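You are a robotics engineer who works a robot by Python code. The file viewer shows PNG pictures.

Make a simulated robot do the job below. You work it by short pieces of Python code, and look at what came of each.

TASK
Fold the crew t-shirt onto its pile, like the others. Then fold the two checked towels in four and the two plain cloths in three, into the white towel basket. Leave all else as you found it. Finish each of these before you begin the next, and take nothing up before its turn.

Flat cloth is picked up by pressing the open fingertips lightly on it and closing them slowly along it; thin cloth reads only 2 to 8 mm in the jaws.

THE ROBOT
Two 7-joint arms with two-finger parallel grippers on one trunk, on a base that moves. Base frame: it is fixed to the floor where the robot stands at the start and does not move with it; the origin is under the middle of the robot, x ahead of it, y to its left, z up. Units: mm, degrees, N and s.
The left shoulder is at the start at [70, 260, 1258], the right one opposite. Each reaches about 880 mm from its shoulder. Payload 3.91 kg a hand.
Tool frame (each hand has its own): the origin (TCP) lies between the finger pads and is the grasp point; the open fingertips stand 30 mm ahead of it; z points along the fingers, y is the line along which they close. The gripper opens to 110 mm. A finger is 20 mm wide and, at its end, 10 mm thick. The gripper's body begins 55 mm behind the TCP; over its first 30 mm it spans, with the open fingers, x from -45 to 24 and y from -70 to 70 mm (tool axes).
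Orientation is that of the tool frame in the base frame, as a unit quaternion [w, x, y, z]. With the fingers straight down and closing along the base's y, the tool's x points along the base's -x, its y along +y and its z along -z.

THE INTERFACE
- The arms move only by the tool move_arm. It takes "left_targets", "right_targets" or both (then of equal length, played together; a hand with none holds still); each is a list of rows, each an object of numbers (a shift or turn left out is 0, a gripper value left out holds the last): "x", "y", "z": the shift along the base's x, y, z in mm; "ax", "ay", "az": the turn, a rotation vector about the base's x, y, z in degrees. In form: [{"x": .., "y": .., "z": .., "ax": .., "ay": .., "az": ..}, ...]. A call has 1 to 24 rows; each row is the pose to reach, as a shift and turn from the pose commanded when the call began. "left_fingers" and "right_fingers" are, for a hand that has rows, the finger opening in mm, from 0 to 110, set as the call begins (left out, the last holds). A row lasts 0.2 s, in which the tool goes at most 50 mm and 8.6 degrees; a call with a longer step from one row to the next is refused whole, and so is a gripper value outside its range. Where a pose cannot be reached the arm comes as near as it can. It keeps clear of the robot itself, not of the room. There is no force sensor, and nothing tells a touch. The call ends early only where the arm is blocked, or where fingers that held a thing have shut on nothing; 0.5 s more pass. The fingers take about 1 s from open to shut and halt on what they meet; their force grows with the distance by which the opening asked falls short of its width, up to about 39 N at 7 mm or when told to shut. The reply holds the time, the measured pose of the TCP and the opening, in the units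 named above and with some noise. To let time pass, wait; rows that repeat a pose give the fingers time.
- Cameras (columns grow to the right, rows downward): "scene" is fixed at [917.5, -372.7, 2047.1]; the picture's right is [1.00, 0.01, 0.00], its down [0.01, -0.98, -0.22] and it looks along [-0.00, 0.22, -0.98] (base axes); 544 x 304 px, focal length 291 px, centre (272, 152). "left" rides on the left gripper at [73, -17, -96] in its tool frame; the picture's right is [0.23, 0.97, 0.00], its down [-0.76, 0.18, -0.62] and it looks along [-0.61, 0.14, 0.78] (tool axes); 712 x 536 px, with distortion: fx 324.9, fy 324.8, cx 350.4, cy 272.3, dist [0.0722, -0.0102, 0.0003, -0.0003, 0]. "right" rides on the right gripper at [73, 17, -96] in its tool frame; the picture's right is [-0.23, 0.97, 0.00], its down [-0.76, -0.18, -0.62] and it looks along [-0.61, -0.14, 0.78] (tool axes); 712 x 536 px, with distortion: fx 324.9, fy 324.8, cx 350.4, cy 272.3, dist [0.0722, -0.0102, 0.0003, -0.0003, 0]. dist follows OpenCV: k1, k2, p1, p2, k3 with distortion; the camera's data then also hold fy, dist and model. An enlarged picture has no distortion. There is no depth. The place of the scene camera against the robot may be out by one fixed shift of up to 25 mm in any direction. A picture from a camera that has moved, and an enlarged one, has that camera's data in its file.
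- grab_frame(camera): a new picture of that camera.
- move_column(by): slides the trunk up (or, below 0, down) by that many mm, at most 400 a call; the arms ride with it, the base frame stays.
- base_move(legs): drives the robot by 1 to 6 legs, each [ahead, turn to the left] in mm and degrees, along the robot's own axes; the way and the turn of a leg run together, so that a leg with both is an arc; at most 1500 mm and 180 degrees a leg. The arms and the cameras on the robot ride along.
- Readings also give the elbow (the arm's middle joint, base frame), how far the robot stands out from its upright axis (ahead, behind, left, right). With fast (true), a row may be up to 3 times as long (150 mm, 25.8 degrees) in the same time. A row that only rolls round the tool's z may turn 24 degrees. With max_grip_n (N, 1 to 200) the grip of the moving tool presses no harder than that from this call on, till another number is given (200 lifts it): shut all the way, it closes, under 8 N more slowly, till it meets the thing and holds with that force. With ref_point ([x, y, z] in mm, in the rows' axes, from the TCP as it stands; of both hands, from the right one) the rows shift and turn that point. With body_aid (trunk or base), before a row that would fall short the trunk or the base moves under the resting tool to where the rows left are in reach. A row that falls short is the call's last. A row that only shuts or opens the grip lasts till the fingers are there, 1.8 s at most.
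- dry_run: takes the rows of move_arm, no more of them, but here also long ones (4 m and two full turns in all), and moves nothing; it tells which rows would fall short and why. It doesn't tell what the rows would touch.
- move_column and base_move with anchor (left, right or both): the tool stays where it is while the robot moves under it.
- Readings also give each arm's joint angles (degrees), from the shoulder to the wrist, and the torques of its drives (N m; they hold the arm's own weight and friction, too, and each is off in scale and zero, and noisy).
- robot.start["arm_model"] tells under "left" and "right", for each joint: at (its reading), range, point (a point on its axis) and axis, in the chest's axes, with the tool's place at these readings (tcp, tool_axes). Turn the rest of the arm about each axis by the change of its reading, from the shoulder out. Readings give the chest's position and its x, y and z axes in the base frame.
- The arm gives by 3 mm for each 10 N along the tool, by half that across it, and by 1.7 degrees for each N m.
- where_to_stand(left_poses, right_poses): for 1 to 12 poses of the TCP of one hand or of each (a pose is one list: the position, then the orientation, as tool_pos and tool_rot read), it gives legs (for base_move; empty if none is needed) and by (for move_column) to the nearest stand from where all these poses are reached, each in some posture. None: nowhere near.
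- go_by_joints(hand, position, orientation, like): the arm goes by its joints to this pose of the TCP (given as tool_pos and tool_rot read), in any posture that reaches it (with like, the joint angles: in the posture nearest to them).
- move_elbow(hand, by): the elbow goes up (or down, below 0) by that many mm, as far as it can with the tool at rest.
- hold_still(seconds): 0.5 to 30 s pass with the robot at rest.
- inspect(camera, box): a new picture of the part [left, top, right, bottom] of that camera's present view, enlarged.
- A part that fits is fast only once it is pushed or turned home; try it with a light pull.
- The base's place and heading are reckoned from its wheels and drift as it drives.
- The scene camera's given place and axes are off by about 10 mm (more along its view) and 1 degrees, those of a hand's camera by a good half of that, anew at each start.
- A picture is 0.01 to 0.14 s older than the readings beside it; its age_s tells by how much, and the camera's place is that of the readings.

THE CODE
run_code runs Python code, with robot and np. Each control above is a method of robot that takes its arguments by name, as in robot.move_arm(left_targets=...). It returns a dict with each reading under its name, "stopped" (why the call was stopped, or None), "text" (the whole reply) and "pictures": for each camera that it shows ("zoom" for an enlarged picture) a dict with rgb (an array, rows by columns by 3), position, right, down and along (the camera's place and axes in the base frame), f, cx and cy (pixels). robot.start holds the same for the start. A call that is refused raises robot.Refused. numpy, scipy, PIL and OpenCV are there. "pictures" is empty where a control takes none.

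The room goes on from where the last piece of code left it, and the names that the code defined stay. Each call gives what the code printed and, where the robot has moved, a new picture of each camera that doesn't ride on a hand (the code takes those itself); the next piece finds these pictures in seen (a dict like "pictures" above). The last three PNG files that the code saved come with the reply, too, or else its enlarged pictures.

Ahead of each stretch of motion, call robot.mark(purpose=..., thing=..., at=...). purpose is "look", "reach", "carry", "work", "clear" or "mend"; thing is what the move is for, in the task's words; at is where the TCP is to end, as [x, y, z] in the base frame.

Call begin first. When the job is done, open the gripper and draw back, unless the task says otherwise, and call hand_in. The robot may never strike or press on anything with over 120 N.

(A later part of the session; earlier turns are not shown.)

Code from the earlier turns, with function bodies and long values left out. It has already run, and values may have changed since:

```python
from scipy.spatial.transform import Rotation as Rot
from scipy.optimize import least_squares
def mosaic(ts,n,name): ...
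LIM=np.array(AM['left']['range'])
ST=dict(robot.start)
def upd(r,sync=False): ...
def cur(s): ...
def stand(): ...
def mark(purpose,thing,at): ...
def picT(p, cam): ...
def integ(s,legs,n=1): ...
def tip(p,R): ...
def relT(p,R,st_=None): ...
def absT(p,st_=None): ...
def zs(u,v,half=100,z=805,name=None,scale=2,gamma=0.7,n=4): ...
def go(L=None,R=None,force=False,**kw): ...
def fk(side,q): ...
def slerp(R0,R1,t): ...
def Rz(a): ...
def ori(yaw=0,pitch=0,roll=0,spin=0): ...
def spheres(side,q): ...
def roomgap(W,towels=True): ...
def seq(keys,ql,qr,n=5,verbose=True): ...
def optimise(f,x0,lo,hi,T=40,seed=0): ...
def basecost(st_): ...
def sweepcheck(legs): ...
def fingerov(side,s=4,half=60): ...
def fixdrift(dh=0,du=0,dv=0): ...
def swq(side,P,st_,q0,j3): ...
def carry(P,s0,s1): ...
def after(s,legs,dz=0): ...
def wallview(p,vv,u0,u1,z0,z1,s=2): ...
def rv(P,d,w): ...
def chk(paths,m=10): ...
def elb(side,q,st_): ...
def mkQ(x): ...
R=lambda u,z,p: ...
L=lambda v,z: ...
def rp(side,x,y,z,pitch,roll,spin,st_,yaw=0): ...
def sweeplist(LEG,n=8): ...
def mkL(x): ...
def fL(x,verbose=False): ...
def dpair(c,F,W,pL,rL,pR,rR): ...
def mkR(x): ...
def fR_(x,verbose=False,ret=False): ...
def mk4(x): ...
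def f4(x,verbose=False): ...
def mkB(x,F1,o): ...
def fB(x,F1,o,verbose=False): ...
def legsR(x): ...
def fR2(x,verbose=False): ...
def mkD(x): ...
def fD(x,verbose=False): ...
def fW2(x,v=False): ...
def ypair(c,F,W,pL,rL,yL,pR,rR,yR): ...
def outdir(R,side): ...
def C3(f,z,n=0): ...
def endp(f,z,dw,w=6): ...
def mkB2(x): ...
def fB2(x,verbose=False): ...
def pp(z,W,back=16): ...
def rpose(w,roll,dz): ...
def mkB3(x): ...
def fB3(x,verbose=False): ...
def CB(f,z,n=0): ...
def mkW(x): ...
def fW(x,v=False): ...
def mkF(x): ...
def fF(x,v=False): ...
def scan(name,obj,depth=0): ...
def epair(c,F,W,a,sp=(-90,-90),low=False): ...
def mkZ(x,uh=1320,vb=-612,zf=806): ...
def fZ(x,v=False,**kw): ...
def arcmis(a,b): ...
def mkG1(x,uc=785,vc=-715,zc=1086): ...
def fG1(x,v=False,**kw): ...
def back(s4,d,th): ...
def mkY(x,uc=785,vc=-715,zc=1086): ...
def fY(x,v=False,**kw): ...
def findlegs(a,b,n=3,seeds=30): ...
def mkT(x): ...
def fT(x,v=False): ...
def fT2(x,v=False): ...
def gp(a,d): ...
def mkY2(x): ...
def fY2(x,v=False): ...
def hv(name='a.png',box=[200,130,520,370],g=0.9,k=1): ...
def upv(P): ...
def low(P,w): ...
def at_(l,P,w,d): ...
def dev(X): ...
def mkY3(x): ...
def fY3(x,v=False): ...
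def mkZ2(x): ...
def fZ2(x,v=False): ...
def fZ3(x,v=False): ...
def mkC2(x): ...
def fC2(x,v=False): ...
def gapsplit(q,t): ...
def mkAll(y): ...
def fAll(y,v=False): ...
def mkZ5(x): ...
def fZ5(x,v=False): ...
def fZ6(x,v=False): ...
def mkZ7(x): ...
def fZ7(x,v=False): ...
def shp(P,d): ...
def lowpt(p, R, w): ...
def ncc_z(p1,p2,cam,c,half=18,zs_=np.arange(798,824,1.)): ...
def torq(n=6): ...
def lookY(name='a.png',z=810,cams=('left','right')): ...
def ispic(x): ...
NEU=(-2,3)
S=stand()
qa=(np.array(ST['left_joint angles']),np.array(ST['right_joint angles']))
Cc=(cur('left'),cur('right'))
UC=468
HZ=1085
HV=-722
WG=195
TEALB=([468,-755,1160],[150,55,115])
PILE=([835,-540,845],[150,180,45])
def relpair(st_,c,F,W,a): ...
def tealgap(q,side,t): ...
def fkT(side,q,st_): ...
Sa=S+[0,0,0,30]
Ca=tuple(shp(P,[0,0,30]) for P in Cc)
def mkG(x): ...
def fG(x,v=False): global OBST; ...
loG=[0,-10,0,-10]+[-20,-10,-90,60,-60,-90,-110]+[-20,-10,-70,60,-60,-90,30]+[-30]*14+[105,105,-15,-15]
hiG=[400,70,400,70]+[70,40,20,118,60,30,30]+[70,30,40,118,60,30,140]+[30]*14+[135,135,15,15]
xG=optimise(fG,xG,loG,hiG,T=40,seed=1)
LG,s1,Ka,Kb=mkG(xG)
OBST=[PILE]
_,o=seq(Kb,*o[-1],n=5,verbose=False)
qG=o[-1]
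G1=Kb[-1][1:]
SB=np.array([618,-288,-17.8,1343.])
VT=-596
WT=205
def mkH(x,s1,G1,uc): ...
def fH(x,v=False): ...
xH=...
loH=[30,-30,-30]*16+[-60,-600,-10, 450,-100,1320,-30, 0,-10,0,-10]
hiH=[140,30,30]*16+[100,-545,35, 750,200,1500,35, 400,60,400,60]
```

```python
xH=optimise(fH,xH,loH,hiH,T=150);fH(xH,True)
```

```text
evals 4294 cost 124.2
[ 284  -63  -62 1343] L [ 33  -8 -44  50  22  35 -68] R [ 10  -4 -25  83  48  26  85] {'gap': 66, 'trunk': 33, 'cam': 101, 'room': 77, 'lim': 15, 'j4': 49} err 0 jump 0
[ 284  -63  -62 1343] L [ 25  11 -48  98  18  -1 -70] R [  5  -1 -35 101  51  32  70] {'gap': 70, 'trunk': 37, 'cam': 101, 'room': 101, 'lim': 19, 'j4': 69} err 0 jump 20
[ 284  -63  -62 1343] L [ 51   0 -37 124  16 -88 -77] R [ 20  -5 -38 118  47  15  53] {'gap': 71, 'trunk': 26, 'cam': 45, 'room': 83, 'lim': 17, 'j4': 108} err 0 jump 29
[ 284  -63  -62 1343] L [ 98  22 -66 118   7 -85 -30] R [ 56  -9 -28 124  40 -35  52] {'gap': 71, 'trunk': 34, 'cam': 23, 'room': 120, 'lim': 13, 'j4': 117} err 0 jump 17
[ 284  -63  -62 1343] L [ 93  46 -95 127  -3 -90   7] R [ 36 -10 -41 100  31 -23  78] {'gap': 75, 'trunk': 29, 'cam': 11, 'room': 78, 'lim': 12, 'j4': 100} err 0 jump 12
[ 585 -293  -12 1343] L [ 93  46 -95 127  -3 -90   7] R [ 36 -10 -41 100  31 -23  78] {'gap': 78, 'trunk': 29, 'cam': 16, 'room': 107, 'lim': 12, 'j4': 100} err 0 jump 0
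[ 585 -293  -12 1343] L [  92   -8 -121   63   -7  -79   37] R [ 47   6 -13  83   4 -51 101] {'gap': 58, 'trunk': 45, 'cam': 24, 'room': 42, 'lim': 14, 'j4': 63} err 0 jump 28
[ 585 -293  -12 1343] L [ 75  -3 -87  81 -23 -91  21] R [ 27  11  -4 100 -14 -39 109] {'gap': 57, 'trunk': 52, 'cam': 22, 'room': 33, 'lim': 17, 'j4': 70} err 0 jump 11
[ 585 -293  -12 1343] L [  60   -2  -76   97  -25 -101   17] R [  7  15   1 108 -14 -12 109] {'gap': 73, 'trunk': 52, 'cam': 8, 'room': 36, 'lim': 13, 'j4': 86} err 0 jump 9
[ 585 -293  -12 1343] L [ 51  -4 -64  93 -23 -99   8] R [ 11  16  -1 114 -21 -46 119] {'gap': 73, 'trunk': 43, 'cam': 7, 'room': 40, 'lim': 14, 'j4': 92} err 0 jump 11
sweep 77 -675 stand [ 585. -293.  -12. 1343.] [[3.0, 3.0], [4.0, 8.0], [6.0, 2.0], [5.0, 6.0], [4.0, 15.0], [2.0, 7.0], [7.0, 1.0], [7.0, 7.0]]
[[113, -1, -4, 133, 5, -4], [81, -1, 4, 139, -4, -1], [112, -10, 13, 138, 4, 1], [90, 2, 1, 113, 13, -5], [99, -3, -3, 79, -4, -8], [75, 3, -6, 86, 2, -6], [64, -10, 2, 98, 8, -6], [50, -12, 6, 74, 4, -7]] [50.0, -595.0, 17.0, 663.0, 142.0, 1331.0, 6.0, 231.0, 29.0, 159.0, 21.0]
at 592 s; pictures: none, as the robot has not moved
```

```python
def mkH(x,uc=None,G1=None,s1=None):
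    X=np.array(x[:48]).reshape(8,6);y=x[48:];uc=UC if uc is None else uc
    if s1 is None: s1=np.array([y[11],y[12],y[13],y[14]])
    s2=np.r_[s1[:3],1425.];s3=np.r_[s1[:3],1343.]
    LB=[(y[7],y[8]),(y[9],y[10])];s4=after(s3,LB)
    if G1 is None: G1=epair((uc,HV,HZ-4),-90,WG,[y[17],NEU[0],0,y[18],NEU[1],0])
    P1=epair((uc,-650,1150),-90,WT,X[0]);P1b=tuple(shp(P,[0,0,s2[3]-s1[3]]) for P in P1)
    P2=epair((uc+0.4*y[0],-630,1440),-90+0.3*y[2],WT,X[1]);P3=epair((uc+y[0],y[1],1610),-90+y[2],WT,X[2])
    C=relpair(s3,y[3:6],y[6],WT,X[3]);C2=tuple(shp(P,[0,0,82]) for P in C)
    Kb=[(s4,*(carry(P,s3,s4) for P in C))]+[(s4,*epair((u,VT,z),0,WT,a)) for (u,z),a in zip([(1355,1235),(1265,1165),(1160,1110),(1160,1065)],X[4:])]
    return LB,s4,[(s1,*G1),(s1,*P1),(s2,*P1b),(s2,*P2),(s2,*P3),(s2,*C2)],Kb
def fH(x,v=False,G1=None,s1=None,q0=None,uc=None):
    LB,s4,Ka,Kb=mkH(x,uc,G1,s1);X=np.array(x[:48]).reshape(8,6);y=x[48:];s1=Ka[0][0];s3=np.r_[s1[:3],1343.];c0=0
    if q0 is None:
        q0=(swq('left',Ka[0][1],s1,[33,0,-44,55,22,30,-68],y[15]),swq('right',Ka[0][2],s1,[15,-4,-25,70,40,26,85],y[16]))
        c0=sum(2*max(0,42-q[3]) for q in q0)+0.3*(abs(y[17]-120)+abs(y[18]-120))+basecost(s1)
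    c,out=seq(Ka,*q0,n=3,verbose=v);ql,qr=out[-1]
    tr=[np.r_[t,1343] for t in integ(s1[:3],LB,4)];a,b=spheres('left',ql),spheres('right',qr)
    g=min(min(roomgap(absT(a,t)),roomgap(absT(b,t))) for t in tr)
    Pl,Pr=[P[0]+30*P[1][:,2] for P in Ka[-1][1:]];cr=relT(Pr+0.25*(Pr-Pl),np.eye(3),s3)[0];vmin=min(absT(cr,t)[1] for t in tr)
    c+=c0+1.5*max(0,50-g)+max(0,-685-vmin)+max(basecost(t) for t in tr)+0.4*np.linalg.norm(s4[:2]-SB[:2])+1.0*abs(s4[2]-SB[2])
    c2,o2=seq(Kb,ql,qr,n=3,verbose=v);d=dev(X)
    for q2 in out+o2: c+=sum(2*max(0,-10-q[1])+max(0,q[3]-118)+0.3*max(0,abs(q[4])-55)+2*max(0,-101-q[5]) for q in q2)
    if v: print('sweep',round(g),round(vmin),'stand',np.round(s4),np.round(d).tolist());print(np.round(X).astype(int).tolist(),np.round(y).tolist())
    w=np.array([.4,.5,.8,.8,1.5,1.5,1,1])[:,None]
    return c+c2+(w*(0.08*d+0.018*d**2)).sum()+0.03*np.abs(X[3:,[0,3]]-40).sum()+0.04*np.abs(X[:,0]-X[:,3]).sum()+0.02*abs(y[5]-1330)+0.01*(y[7]+y[9])
def legs2(a,b):
    r=least_squares(lambda z:np.r_[(integ(a[:3],z.reshape(2,2),4)[-1]-b[:3])*[1,1,5],0.01*(z[0]-z[2])],[200,30,200,20]);return r.x
res=[]
for st0 in ([300,10,-66,1300],[380,40,-80,1300]):
    l=legs2(np.array(st0,float),SB);print(np.round(l))
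    x=np.array([115,-2,0,118,3,0, 112,-2,0,120,3,0, 110,-2,0,120,3,0, 90,-2,0,105,3,0, 75,-2,0,80,3,0, 68,-5,0,80,3,0, 60,-10,0,90,3,0, 59,-12,0,95,3,0, 10,-590,10, 650,90,1330,5, *l, *st0, -55,-30,118,118],float)
    loH=[30,-30,-30]*16+[-60,-600,-10, 450,-100,1320,-30, 0,-15,0,-15, 200,-100,-95,1200, -90,-70,108,108];hiH=[140,30,30]*16+[100,-545,35, 780,250,1500,35, 450,70,450,70, 500,160,-50,1400, 0,10,135,135]
    x=optimise(fH,x,loH,hiH,T=110);fH(x,True);res.append(x)
```

```text
[224.  22. 224.  27.]
evals 3150 cost 91.5
[ 266   17  -69 1295] L [ 43   2 -50  58  23   9 -59] R [ 27  -8 -25  67  45  24  89] {'gap': 66, 'trunk': 29, 'cam': 100, 'room': 77, 'lim': 14, 'j4': 57} err 0 jump 0
[ 266   17  -69 1295] L [ 37   7 -48  76  30  12 -59] R [ 18   4 -33 101  35   1  86] {'gap': 79, 'trunk': 40, 'cam': 104, 'room': 101, 'lim': 19, 'j4': 64} err 0 jump 13
[ 266   17  -69 1425] L [ 37   7 -48  76  30  12 -59] R [ 18   4 -33 101  35   1  86] {'gap': 111, 'trunk': 62, 'cam': 107, 'room': 54, 'lim': 27, 'j4': 76} err 0 jump 0
[ 266   17  -69 1425] L [ 46  12 -47 101  28 -21 -73] R [ 31  -2 -34 101  39   7  72] {'gap': 80, 'trunk': 48, 'cam': 99, 'room': 74, 'lim': 21, 'j4': 86} err 0 jump 11
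[ 266   17  -69 1425] L [ 66  -6 -12 112 -14 -84 -68] R [ 49  -4 -29 109  30 -19  81] {'gap': 86, 'trunk': 48, 'cam': 43, 'room': 140, 'lim': 16, 'j4': 105} err 0 jump 23
[ 266   17  -69 1425] L [ 75  36 -66 119  -7 -90 -12] R [ 46  -9 -25 103   7 -61  97] {'gap': 89, 'trunk': 38, 'cam': 14, 'room': 148, 'lim': 14, 'j4': 102} err 0 jump 20
[ 605 -250  -20 1343] L [ 75  36 -66 119  -7 -90 -12] R [ 46  -9 -25 103   7 -61  97] {'gap': 89, 'trunk': 38, 'cam': 14, 'room': 85, 'lim': 14, 'j4': 102} err 0 jump 0
[ 605 -250  -20 1343] L [  86    5 -100   76   -4  -81   15] R [ 46   3  -6  72 -14 -20 103] {'gap': 80, 'trunk': 45, 'cam': 18, 'room': 47, 'lim': 17, 'j4': 72} err 0 jump 18
[ 605 -250  -20 1343] L [  80    2 -101   86   -4  -97   17] R [ 32   6  -4  94 -18 -38 109] {'gap': 69, 'trunk': 65, 'cam': 13, 'room': 35, 'lim': 18, 'j4': 80} err 0 jump 8
[ 605 -250  -20 1343] L [  79    2 -112  103   -1 -101   28] R [ 12  12   2 103 -23 -13 111] {'gap': 83, 'trunk': 64, 'cam': 13, 'room': 41, 'lim': 13, 'j4': 92} err 0 jump 9
[ 605 -250  -20 1343] L [  64    2  -93   97    4 -101   17] R [  9   8   1  99 -17  -9 102] {'gap': 78, 'trunk': 61, 'cam': 8, 'room': 33, 'lim': 13, 'j4': 97} err 0 jump 6
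sweep 82 -683 stand [ 605. -250.  -20. 1343.] [[5.0, 17.0], [3.0, 2.0], [5.0, 8.0], [1.0, 8.0], [7.0, 6.0], [5.0, 9.0], [17.0, 2.0], [13.0, 7.0]]
[[122, 6, -9, 119, 2, 18], [119, -7, 5, 136, 3, 3], [93, -11, 4, 136, -3, 11], [86, 9, -10, 88, 6, 4], [86, -11, 2, 96, -2, -1], [82, -3, -4, 85, 7, -12], [78, -24, 5, 96, 3, -2], [60, -26, 17, 97, -2, -2]] [32.0, -599.0, 16.0, 701.0, 104.0, 1344.0, 10.0, 203.0, 34.0, 241.0, 15.0, 266.0, 17.0, -69.0, 1295.0, -66.0, -37.0, 108.0, 121.0]
[213.  21. 213.  41.]
evals 3044 cost 135.7
[ 342   63  -79 1306] L [ 41   0 -41  55  26  11 -66] R [ 33  -9 -26  56  38  23  95] {'gap': 65, 'trunk': 32, 'cam': 100, 'room': 78, 'lim': 13, 'j4': 54} err 0 jump 0
[ 342   63  -79 1306] L [ 34  12 -43  85  22  -3 -67] R [ 24  -5 -33  86  39   7  85] {'gap': 74, 'trunk': 33, 'cam': 103, 'room': 101, 'lim': 15, 'j4': 66} err 0 jump 12
[ 342   63  -79 1425] L [ 34  12 -43  85  22  -3 -67] R [ 24  -5 -33  86  39   7  85] {'gap': 91, 'trunk': 36, 'cam': 106, 'room': 54, 'lim': 18, 'j4': 85} err 0 jump 0
[ 342   63  -79 1425] L [ 43  11 -39 102  26 -25 -77] R [ 39  13 -31 110  11 -28 102] {'gap': 104, 'trunk': 55, 'cam': 97, 'room': 72, 'lim': 24, 'j4': 92} err 0 jump 13
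[ 342   63  -79 1425] L [ 61  23 -29 112  -7 -40 -38] R [ 59  -6 -32 114  39 -59  72] {'gap': 139, 'trunk': 48, 'cam': 77, 'room': 179, 'lim': 16, 'j4': 107} err 0 jump 16
[ 342   63  -79 1425] L [ 42  35 -25 136 -14 -79 -34] R [ 40  -9 -38 115  20 -61  89] {'gap': 125, 'trunk': 33, 'cam': 32, 'room': 210, 'lim': 8, 'j4': 115} err 0 jump 14
[ 595 -268  -13 1343] L [ 42  35 -25 136 -14 -79 -34] R [ 40  -9 -38 115  20 -61  89] {'gap': 125, 'trunk': 33, 'cam': 32, 'room': 124, 'lim': 8, 'j4': 115} err 0 jump 0
[ 595 -268  -13 1343] L [ 79  -7 -67  60 -28 -78   6] R [ 44  13  -9  80 -17 -27 114] {'gap': 75, 'trunk': 47, 'cam': 16, 'room': 32, 'lim': 15, 'j4': 60} err 0 jump 35
[ 595 -268  -13 1343] L [ 74  -4 -84  80 -22 -92  19] R [ 26  13  -9  98  -4 -30 107] {'gap': 61, 'trunk': 50, 'cam': 20, 'room': 38, 'lim': 17, 'j4': 68} err 0 jump 8
[ 595 -268  -13 1343] L [  63   -3  -81   96  -23 -100   17] R [  7  17  -5  97  -2  13 107] {'gap': 71, 'trunk': 51, 'cam': 9, 'room': 42, 'lim': 14, 'j4': 86} err 0 jump 14
[ 595 -268  -13 1343] L [ 50  -4 -62  94 -25 -95   1] R [  5  19  -5 101  -5  -3 111] {'gap': 100, 'trunk': 43, 'cam': 8, 'room': 44, 'lim': 16, 'j4': 93} err 0 jump 6
sweep 72 -683 stand [ 595. -268.  -13. 1343.] [[5.0, 2.0], [0.0, 25.0], [19.0, 13.0], [3.0, 18.0], [3.0, 3.0], [3.0, 10.0], [9.0, 4.0], [12.0, 4.0]]
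[[111, -3, -5, 117, 0, 5], [116, -3, 0, 116, 20, 8], [117, 5, -25, 111, 5, 11], [90, -4, -2, 93, 12, 9], [67, 1, -5, 91, -3, 3], [73, -3, -2, 92, 13, -20], [66, -6, -6, 114, 5, -5], [51, -6, -8, 99, -3, 2]] [36.0, -582.0, 6.0, 621.0, 156.0, 1338.0, 5.0, 198.0, 16.0, 244.0, 49.0, 342.0, 63.0, -79.0, 1306.0, -53.0, -40.0, 109.0, 117.0]
at 592 s; pictures: none, as the robot has not moved
```

```python
xH=res[0].copy();SG=np.array([272,12,-68.])
Sa=S.copy();Ca=Cc
def fG2(x,v=False):
    s1=after(Sa,[(-x[0],-x[1]),(-x[2],-x[3])])
    return fG(x,v)+0.5*np.linalg.norm(s1[:2]-SG[:2])+1.5*abs(s1[2]-SG[2])
l=legs2(np.r_[SG,0],S);print(l)
x=xG.copy();x[:4]=[l[2],l[3],l[0],l[1]];x[32:34]=[116,120]
print(fG2(x,True))
xG2=optimise(fG2,x,loG,hiG,T=120,seed=2);print(np.round(xG2).astype(int).tolist());fG2(xG2,True)
```

```text
[236.6  29.  236.6  21.3]
[ 618 -288  -18 1313] L [ 34  -7 -32  86 -57 -96  12] R [ 31   1   0  80 -38 -81 120] {'gap': 89, 'trunk': 37, 'cam': 11, 'room': 49, 'lim': 15, 'j4': 80} err 0 jump 0
[ 618 -288  -18 1313] L [ 30   7 -30  99 -55 -69  10] R [ 29   6 -22  93 -15 -53 118] {'gap': 76, 'trunk': 45, 'cam': 21, 'room': 46, 'lim': 19, 'j4': 87} err 0 jump 11
[ 618 -288  -18 1313] L [ 24  21 -39 107 -21 -45 -11] R [ 27   3 -34 100  10 -33 103] {'gap': 77, 'trunk': 58, 'cam': 53, 'room': 36, 'lim': 25, 'j4': 97} err 0 jump 13
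[ 618 -288  -18 1313] L [ 14  22 -40 108   4 -24 -34] R [ 23  -2 -39 102  18 -16  94] {'gap': 87, 'trunk': 42, 'cam': 76, 'room': 25, 'lim': 20, 'j4': 101} err 0 jump 11
[ 272   12  -68 1313] L [ 14  22 -40 108   4 -24 -34] R [ 23  -2 -39 102  18 -16  94] {'gap': 95, 'trunk': 42, 'cam': 91, 'room': 58, 'lim': 20, 'j4': 102} err 0 jump 0
[ 272   12  -68 1313] L [ 25   7 -44  78  24  16 -69] R [ 10  -8 -32  85  47  26  80] {'gap': 50, 'trunk': 12, 'cam': 96, 'room': 64, 'lim': 14, 'j4': 77} err 0 jump 10
[ 272   12  -68 1313] L [ 42  -6 -40  44  21  29 -65] R [ 25  -8 -23  67  43  26  88] {'gap': 65, 'trunk': 12, 'cam': 100, 'room': 77, 'lim': 14, 'j4': 43} err 0 jump 9
sweep 26 88 73 stand [ 272.   12.  -68. 1313.] len 997 236 [[[1184.0, -433.0, 955.0], [1250.0, -593.0, 1022.0]], [[1195.0, -407.0, 985.0], [1245.0, -521.0, 1123.0]], [[1193.0, -383.0, 998.0], [1215.0, -460.0, 1174.0]]]
148.29541936358254
evals 5598 cost 30.7
[223, 21, 250, 27, 22, 15, -36, 101, -4, -30, -46, 29, -9, -31, 104, 19, -32, 86, -3, 8, 20, 18, -18, 8, -5, -7, -16, 16, 16, 2, 4, -14, 117, 120, 0, 0]
[ 618 -288  -18 1313] L [ 34  -7 -32  86 -57 -96  12] R [ 31   1   0  80 -38 -81 120] {'gap': 89, 'trunk': 37, 'cam': 11, 'room': 49, 'lim': 15, 'j4': 80} err 0 jump 0
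[ 618 -288  -18 1313] L [ 36  10 -36  98 -52 -66   8] R [ 30   1 -14  95 -23 -60 121] {'gap': 74, 'trunk': 47, 'cam': 21, 'room': 47, 'lim': 20, 'j4': 87} err 0 jump 11
[ 618 -288  -18 1313] L [ 34  22 -46 104 -20 -45 -15] R [ 31   1 -30 104   9 -47 106] {'gap': 80, 'trunk': 55, 'cam': 54, 'room': 48, 'lim': 23, 'j4': 99} err 0 jump 13
[ 618 -288  -18 1313] L [ 29  22 -50 101   5 -30 -38] R [ 32  -4 -38 104  25 -33  90] {'gap': 97, 'trunk': 42, 'cam': 74, 'room': 54, 'lim': 18, 'j4': 101} err 0 jump 10
[ 272   13  -66 1313] L [ 29  22 -50 101   5 -30 -38] R [ 32  -4 -38 104  25 -33  90] {'gap': 98, 'trunk': 42, 'cam': 86, 'room': 90, 'lim': 18, 'j4': 101} err 0 jump 0
[ 272   13  -66 1313] L [ 30   7 -54  73  32  17 -63] R [ 12  -5 -36  86  55  23  83] {'gap': 50, 'trunk': 27, 'cam': 93, 'room': 82, 'lim': 18, 'j4': 73} err 0 jump 11
[ 272   13  -66 1313] L [ 46 -10 -46  32  28  34 -57] R [ 25  -4 -28  68  49  22  92] {'gap': 66, 'trunk': 28, 'cam': 100, 'room': 77, 'lim': 13, 'j4': 32} err 0 jump 12
sweep 57 71 82 stand [ 272.   13.  -66. 1313.] len 1019 220 [[[1205.0, -438.0, 978.0], [1247.0, -590.0, 1046.0]], [[1225.0, -428.0, 1021.0], [1253.0, -543.0, 1168.0]], [[1235.0, -427.0, 1024.0], [1243.0, -491.0, 1227.0]]]
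at 592 s; pictures: none, as the robot has not moved
```

```python
OBST=[TEALB,PILE]
LG,s1,Ka,Kb=mkG(xG2)
LL=[k[1] for k in Ka[1:]];RR=[k[2] for k in Ka[1:]]
chk({'left':LL,'right':RR},20)
mark('reach','teal plain cloth',Kb[-1][2][0])
r=go(L=LL,R=RR,lf=80,rf=80,step=40)
LGr=[(round(a),round(b*0.978)) for a,b in LG]
print(LG,LGr);sweepcheck(LG)
print([round(tealgap(ST['right_joint angles'],'right',np.r_[t,S[3]])) for t in integ(S[:3],LG,5)])
im=zs(1240,-500,half=300,z=810,name='a.png',scale=2.5)
```

```text
basket gap {'left': 80, 'right': 72}
l pos [1236.  -428.  1023.2] err [ 0.7 -0.9 -0.6] z-axis [ 65 -74 -17] w 79.8 q [ 29  21 -50 101   5 -31 -38] elbow [ 982   -9 1006]
r pos [1244.3 -491.  1226.3] err [ 1.3  0.1 -1.2] z-axis [98 -2 20] w 79.8 q [ 32  -5 -37 104  24 -33  89] elbow [ 829 -575 1006]
stand [ 618.2 -288.   -17.8 1312.8] t 594.6
[(np.float64(-222.84710995253158), np.float64(-20.932855318133548)), (np.float64(-249.7333649215368), np.float64(-27.27914165226977))] [(-223, -20), (-250, -27)]
legs [(np.float64(-222.84710995253158), np.float64(-20.932855318133548)), (np.float64(-249.7333649215368), np.float64(-27.27914165226977))] room gap 56 column u 582 end [271.8  12.6 -66. ]
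[95, 89, 87, 100, 118, 135, 114, 93, 68, 82]
at 595 s; pictures: scene, a.png
```

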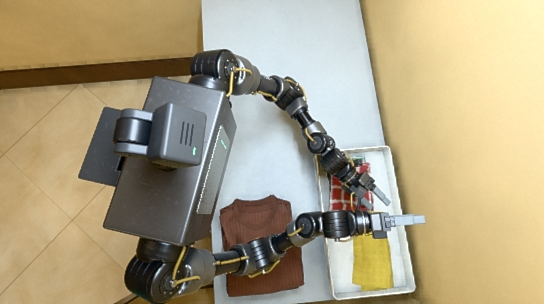

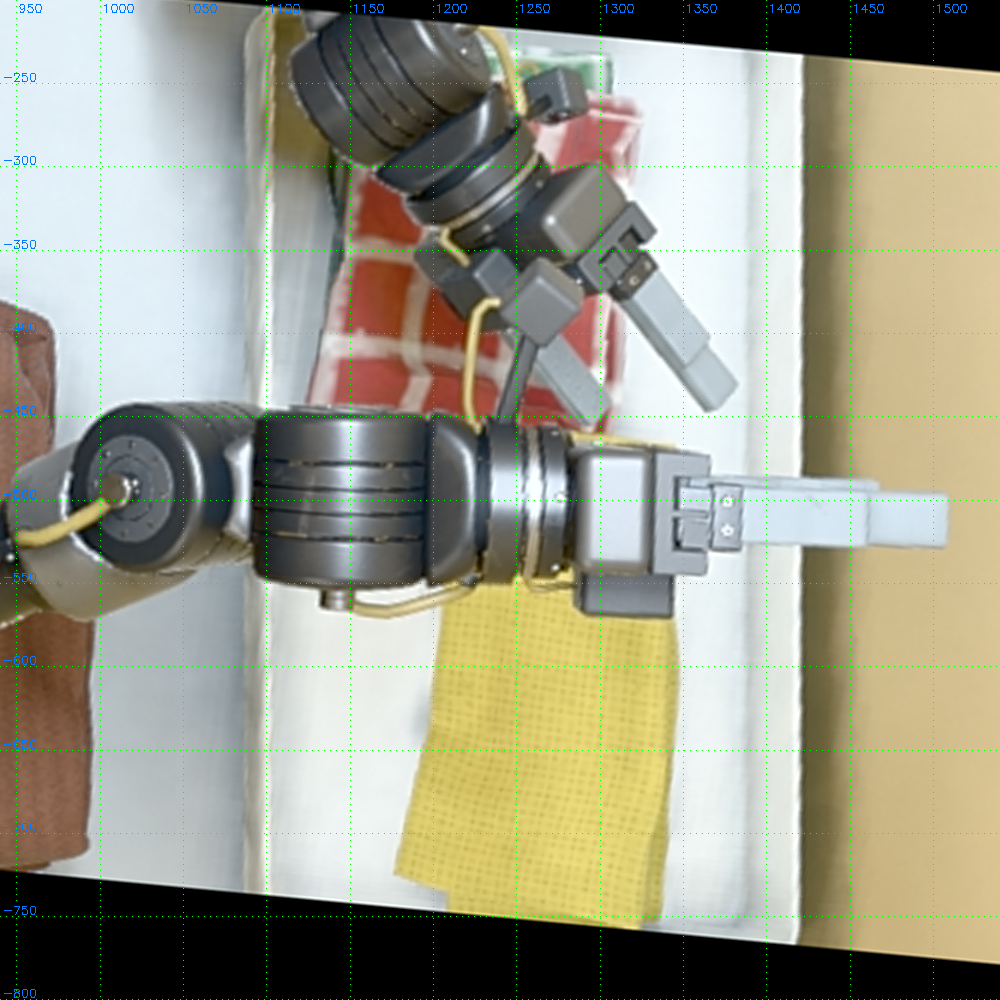

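```python
legs=[[-223,-20.5],[-248,-27]]
r=upd(robot.base_move(legs=legs),True);print(r['text'][:300]);print(stand())
fixdrift(0.022*(-47.5),0,0);print(stand())
TLp=picT(robot.grab_frame(camera='left')['pictures']['left'],'left');TRp=picT(robot.grab_frame(camera='right')['pictures']['right'],'right')
mosaic([(255*(np.rot90(np.asarray(p['rgb']),1)/255.)**0.7).astype('uint8') for p in (TLp,TRp)],2,'b.png')
mosaic([wallview(p,-705,200,750,950,1350,1.6) for p in (TLp,TRp)],2,'a.png')
```

```text
t: 598.3
left_tool_pos: [651.5, -487.2, 1022.5]
left_tool_rot: [0.639, 0.754, 0.116, -0.1]
left_width: 79.8
left_joint angles: [28.6, 21.2, -49.5, 101.0, 5.0, -30.4, -38.6]
left_joint torques: [15.71, 0.57, 7.3, 8.22, 1.01, 1.36, -0.08]
left_elbow: [741.0, -6.0, 1005.0]
right_tool_pos: [614.8, -539.
[ 267.8   10.4  -64.5 1312.8]
[ 267.8   10.4  -65.6 1312.8]
at 598 s; pictures: scene, b.png, a.png
```

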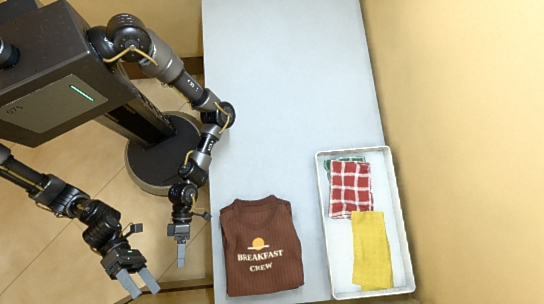

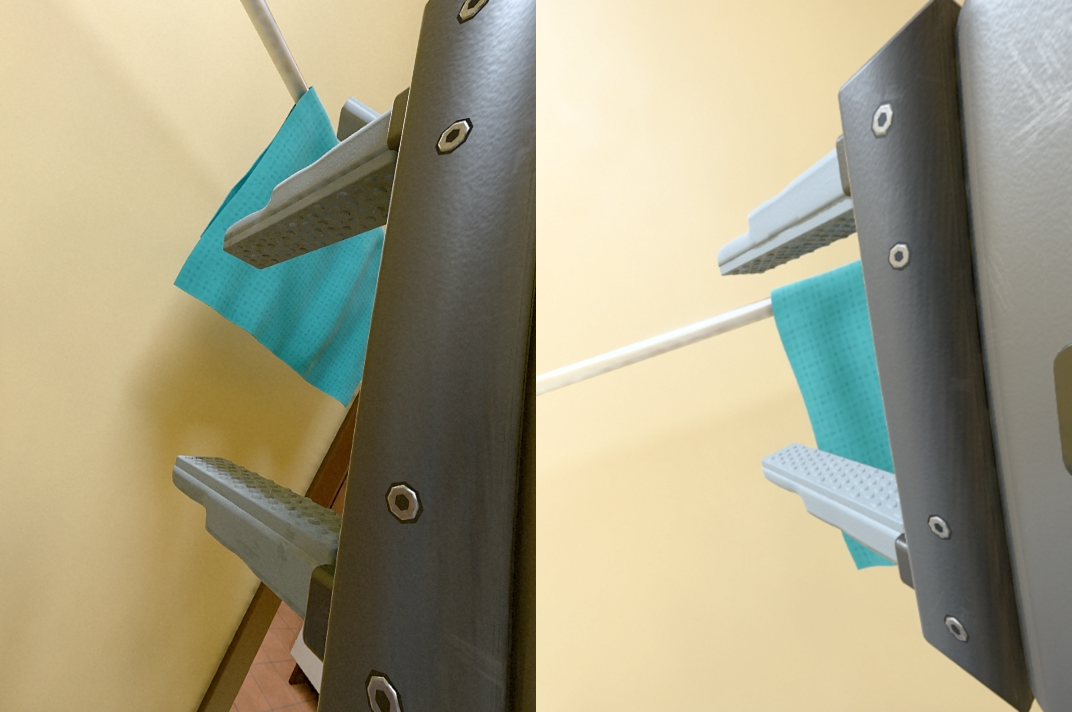

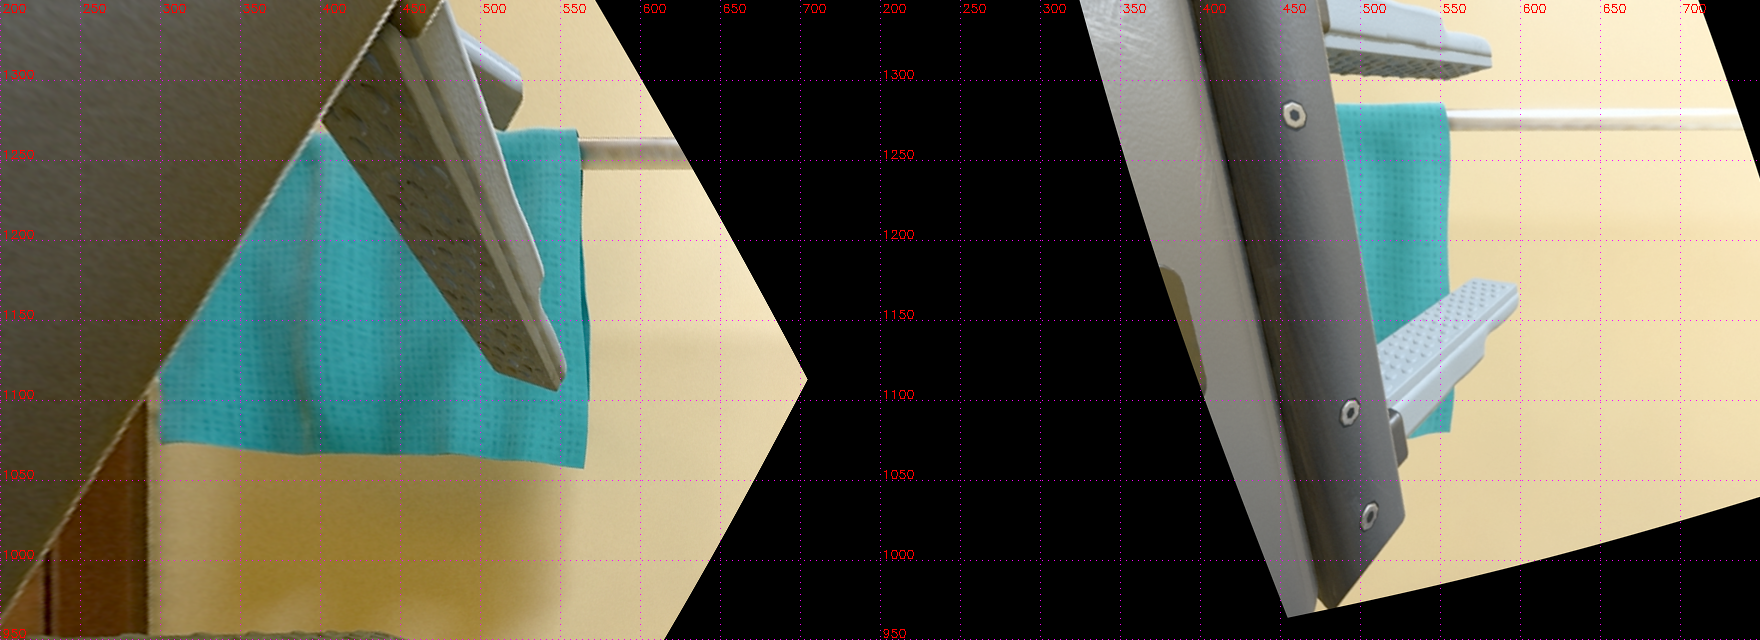

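```python
mosaic([fingerov('left',4,90),fingerov('right',4,90)],2,'b.png')
mosaic([wallview(p,vv,230,630,1020,1320,2) for vv in (-720,-730) for p in (TLp,TRp)],2,'a.png')
```

```text
left mm per shown px 0.135
right mm per shown px 0.105
at 598 s; pictures: b.png, a.png
```

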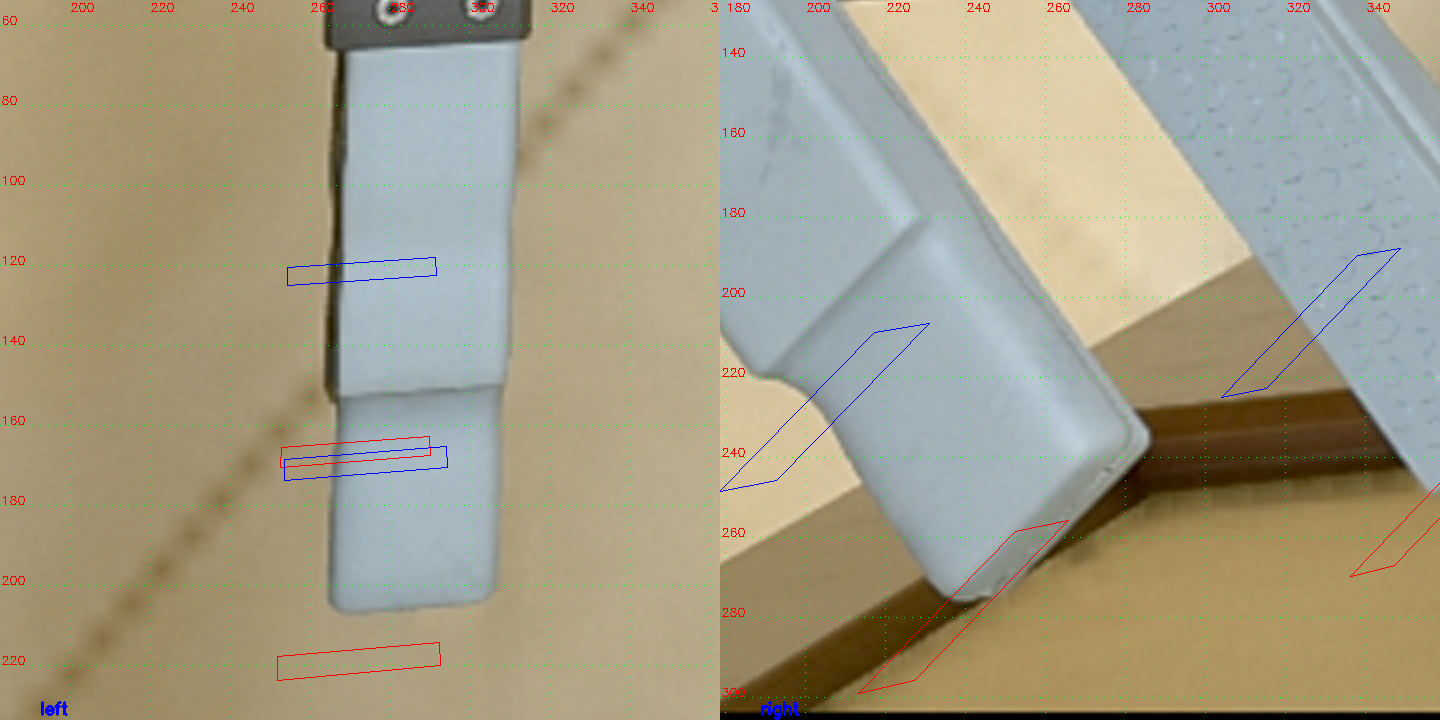

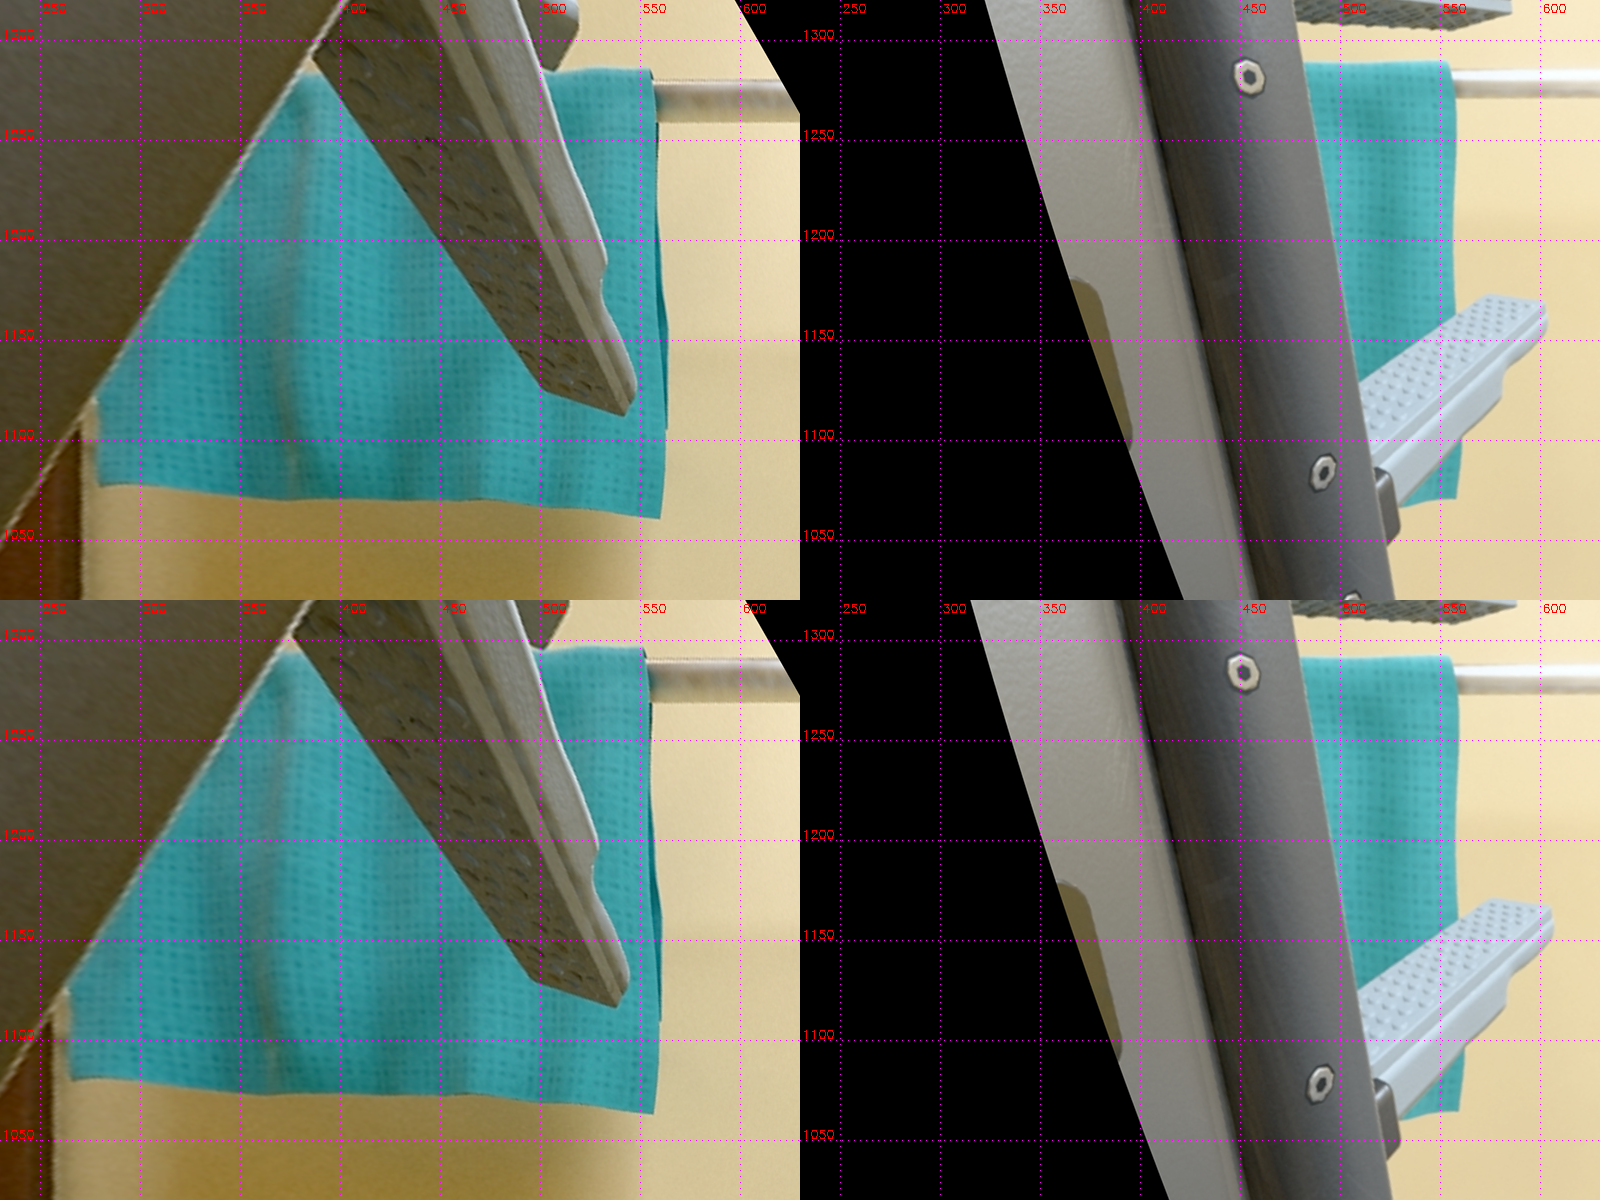

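```python
fixdrift(0,8,7.5);upd(robot.grab_frame(camera='scene'),True);S=stand();print(S)
TLp=picT(robot.grab_frame(camera='left')['pictures']['left'],'left');TRp=picT(robot.grab_frame(camera='right')['pictures']['right'],'right')
qa=(np.array(ST['left_joint angles']),np.array(ST['right_joint angles']));Cc=(cur('left'),cur('right'))
HL=np.array([528,-720,1066.]);HR=np.array([340,-710,1073.])
TEALB=([432,-750,1170],[145,50,115])
def padpose(h,a,depth=18,w=80,d=(0,0,0)):
    # pose with the point h on the lower pad, depth mm behind its tip
    R_=ori(-90+a[2],a[0],a[1],-90);y=R_[:,1]*(1 if R_[2,1]<0 else -1)
    return (np.array(h,float)+d-y*w/2-R_[:,2]*(30-depth),R_)
def gpair(a,d=(0,0,0),depth=18,w=80): return padpose(HL,a[:3],depth,w,d),padpose(HR,a[3:],depth,w,d)
def mkA(x):
    g=x[:6];G0=gpair(g,(0,95,-22));G1=gpair(g,(0,0,-8))
    M=tuple(rv(((c[0]+a[0])/2,slerp(c[1],a[1],0.5)),x[6+6*i:9+6*i],x[9+6*i:12+6*i]) for i,(c,a) in enumerate(zip(Cc,G0)))
    return [(S,*Cc),(S,*M),(S,*G0),(S,*G1),(S,*epair((434,-650,1150),-90,WT,g))]
def fA(x,v=False):
    global OBST
    OBST=[PILE];K=mkA(x);c,out=seq(K,*qa,n=4,verbose=v)
    for q2 in out[1:]: c+=sum(2*max(0,-10-q[1])+max(0,q[3]-116)+0.3*max(0,abs(q[4])-55)+2*max(0,40-q[3]) for q in q2)
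    c+=max(0,60-min(tealgap(out[1][i],s,S) for i,s in enumerate(('left','right'))))
    return c+0.25*(abs(x[0]-128)+abs(x[3]-128))+0.6*(abs(x[2])+abs(x[5]))+0.6*(abs(x[1]-NEU[0])+abs(x[4]-NEU[1]))+0.01*np.abs(x[6:]).sum()
xA=np.array([120,-2,0,122,3,0]+[0]*12,float);fA(xA,True)
xA=optimise(fA,xA,[105,-15,-15]*2+([-120]*3+[-25]*3)*2,[140,15,15]*2+([120]*3+[25]*3)*2,T=50);print(np.round(xA).tolist());fA(xA,True)
```

```text
[ 275.8   17.9  -65.6 1312.8]
[ 276   18  -66 1313] L [ 29  21 -49 101   5 -30 -38] R [ 32  -5 -37 103  24 -33  89] {'gap': 97, 'trunk': 40, 'cam': 86, 'room': 87, 'lim': 18, 'j4': 100} err 0 jump 0
[ 276   18  -66 1313] L [ 28  12 -53  89  24  -8 -58] R [ 18  -1 -39 104  40  -7  77] {'gap': 52, 'trunk': 39, 'cam': 91, 'room': 90, 'lim': 19, 'j4': 89} err 0 jump 6
[ 276   18  -66 1313] L [ 31   1 -55  69  34  20 -65] R [ 10   0 -34  94  52  21  81] {'gap': 46, 'trunk': 43, 'cam': 103, 'room': 105, 'lim': 22, 'j4': 68} err 0 jump 7
[ 276   18  -66 1313] L [ 45 -14 -46  33  30  35 -59] R [ 21   0 -28  81  48  19  88] {'gap': 58, 'trunk': 22, 'cam': 103, 'room': 84, 'lim': 8, 'j4': 32} err 0 jump 12
[ 276   18  -66 1313] L [ 38   1 -55  71  33  12 -64] R [ 16   2 -32  98  50  11  78] {'gap': 62, 'trunk': 32, 'cam': 104, 'room': 100, 'lim': 14, 'j4': 45} err 0 jump 13
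evals 3349 cost 3.7
[115.0, -2.0, -0.0, 128.0, 3.0, -0.0, 1.0, -1.0, -1.0, 1.0, 1.0, 1.0, -9.0, 0.0, 0.0, 1.0, 2.0, 1.0]
[ 276   18  -66 1313] L [ 29  21 -49 101   5 -30 -38] R [ 32  -5 -37 103  24 -33  89] {'gap': 97, 'trunk': 40, 'cam': 86, 'room': 87, 'lim': 18, 'j4': 100} err 0 jump 0
[ 276   18  -66 1313] L [ 29  12 -53  91  22 -14 -57] R [ 17   1 -39 106  39  -7  77] {'gap': 56, 'trunk': 41, 'cam': 90, 'room': 91, 'lim': 19, 'j4': 91} err 0 jump 7
[ 276   18  -66 1313] L [ 32   3 -56  74  32  11 -66] R [ 10  -1 -33  89  52  29  84] {'gap': 50, 'trunk': 45, 'cam': 100, 'room': 110, 'lim': 22, 'j4': 73} err 0 jump 9
[ 276   18  -66 1313] L [ 44 -10 -50  43  29  22 -60] R [ 22   0 -26  75  48  29  91] {'gap': 54, 'trunk': 30, 'cam': 98, 'room': 80, 'lim': 13, 'j4': 43} err 0 jump 9
[ 276   18  -66 1313] L [ 38   3 -55  77  30   3 -65] R [ 16   3 -31  93  49  20  82] {'gap': 59, 'trunk': 39, 'cam': 100, 'room': 97, 'lim': 17, 'j4': 53} err 0 jump 10
at 598 s; pictures: none, as the robot has not moved
```

```python
gA=np.array([116,-2,0,122,3,0.]);xA[:6]=gA;K=mkA(xA)
OBST=[TEALB,PILE]
mark('reach','teal plain cloth',K[3][2][0])
r=go(L=[K[1][1],K[2][1]],R=[K[1][2],K[2][2]],step=35)
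TL2=picT(robot.grab_frame(camera='left')['pictures']['left'],'left');TR2=picT(robot.grab_frame(camera='right')['pictures']['right'],'right')
mosaic([(255*(np.rot90(np.asarray(p['rgb']),1)/255.)**0.7).astype('uint8') for p in (TL2,TR2)],2,'b.png')
mosaic([wallview(p,vv,240,600,1030,1150,2.5) for vv in (-705,-715,-725) for p in (TL2,TR2)]+[wallview(TLp,vv,240,600,1030,1150,2.5) for vv in (-705,-725)],2,'a.png')
```

```text
l pos [ 527.7 -596.1 1075.5] err [-0.7  0.6  0.8] z-axis [ -3 -90  44] w 79.8 q [ 32   2 -56  73  33  12 -66] elbow [ 622 -137  998]
r pos [ 337.8 -582.7 1078.4] err [-1.6  0.9 -0.2] z-axis [  6 -85  53] w 79.8 q [  9   0 -33  95  50  21  80] elbow [ 123 -220  943]
stand [ 275.8   17.9  -65.6 1312.5] t 600.4
at 600 s; pictures: scene, b.png, a.png
```

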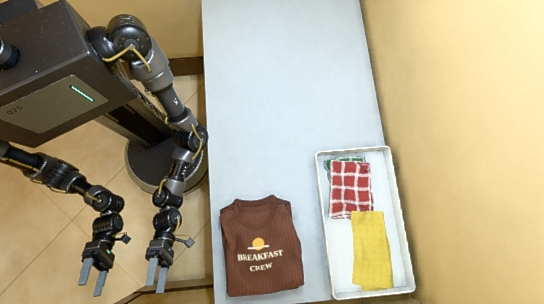

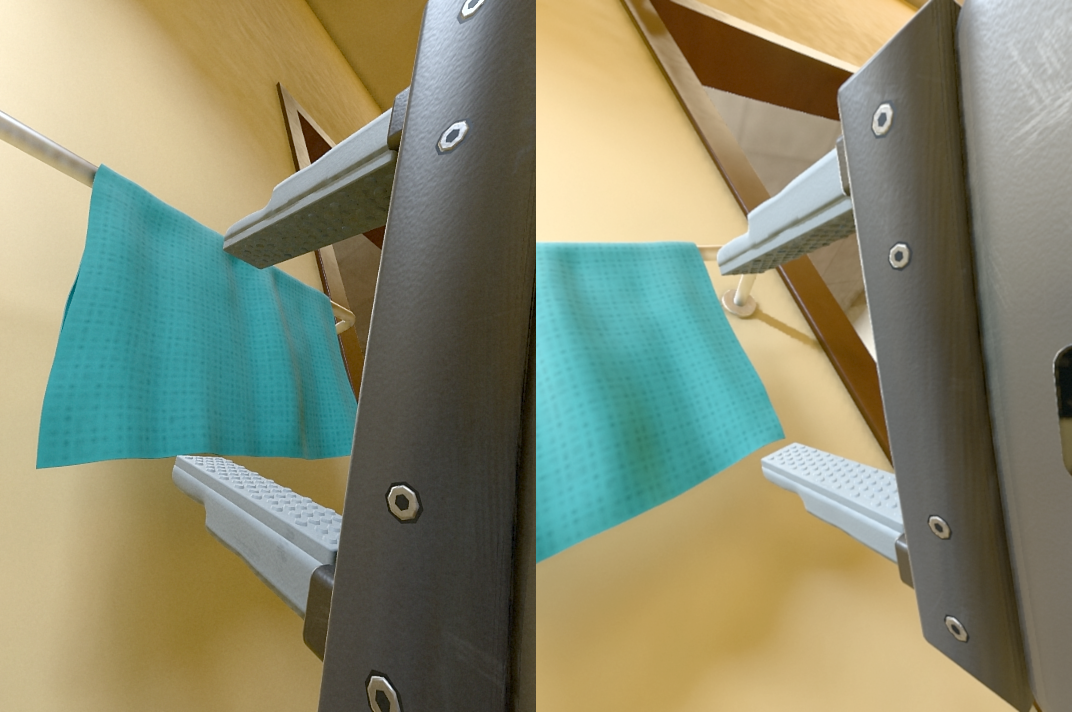

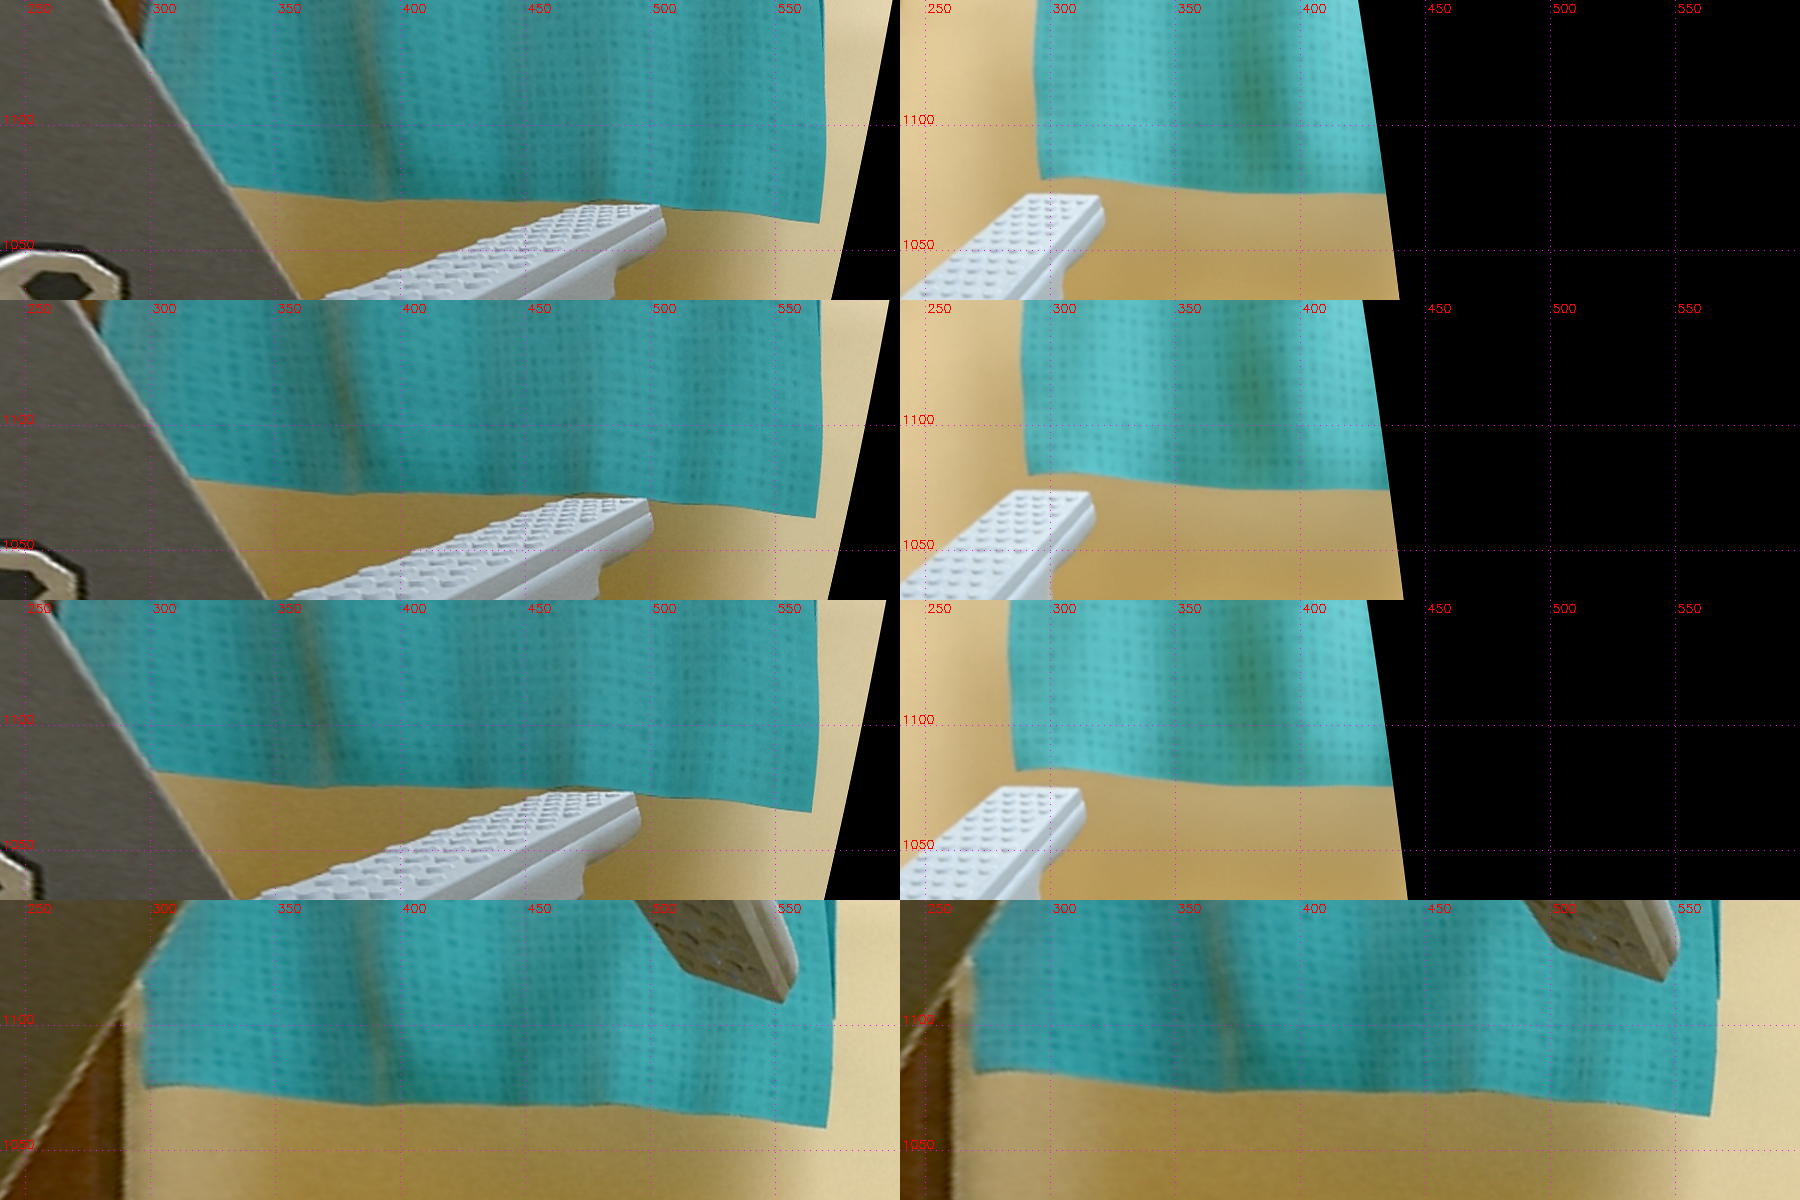

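```python
HL=np.array([527,-718,1068.]);HR=np.array([340,-707,1076.])
P1=gpair(gA,(0,14,-19));P2=gpair(gA,(0,0,-10))
r=go(L=[P1[0],P2[0]],R=[P1[1],P2[1]],step=22,force=True)
TL3=picT(robot.grab_frame(camera='left')['pictures']['left'],'left');TR3=picT(robot.grab_frame(camera='right')['pictures']['right'],'right')
mosaic([(255*(np.rot90(np.asarray(p['rgb']),1)/255.)**0.7).astype('uint8') for p in (TL3,TR3)],2,'b.png')
ims=[]
for vv in (-702,-710,-718,-726):
    ims+=[wallview(TL2,vv,470,590,1050,1110,3.5),wallview(TL3,vv,470,590,1050,1110,3.5),wallview(TR2,vv,280,400,1055,1115,3.5),wallview(TR3,vv,280,400,1055,1115,3.5)]
mosaic(ims,4,'a.png')
```

```text
l pos [ 526.1 -689.6 1089.1] err [-1.3  0.1  0.4] z-axis [ -3 -90  44] w 79.8 q [ 44 -11 -49  42  29  24 -61] elbow [ 569 -222 1062]
r pos [ 338.8 -675.1 1094.5] err [-0.6  0.5  0.9] z-axis [  5 -85  53] w 79.8 q [ 20   0 -27  82  46  19  87] elbow [ 145 -289  966]
stand [ 275.8   18.   -65.6 1312.9] t 601.9
at 602 s; pictures: scene, b.png, a.png
```

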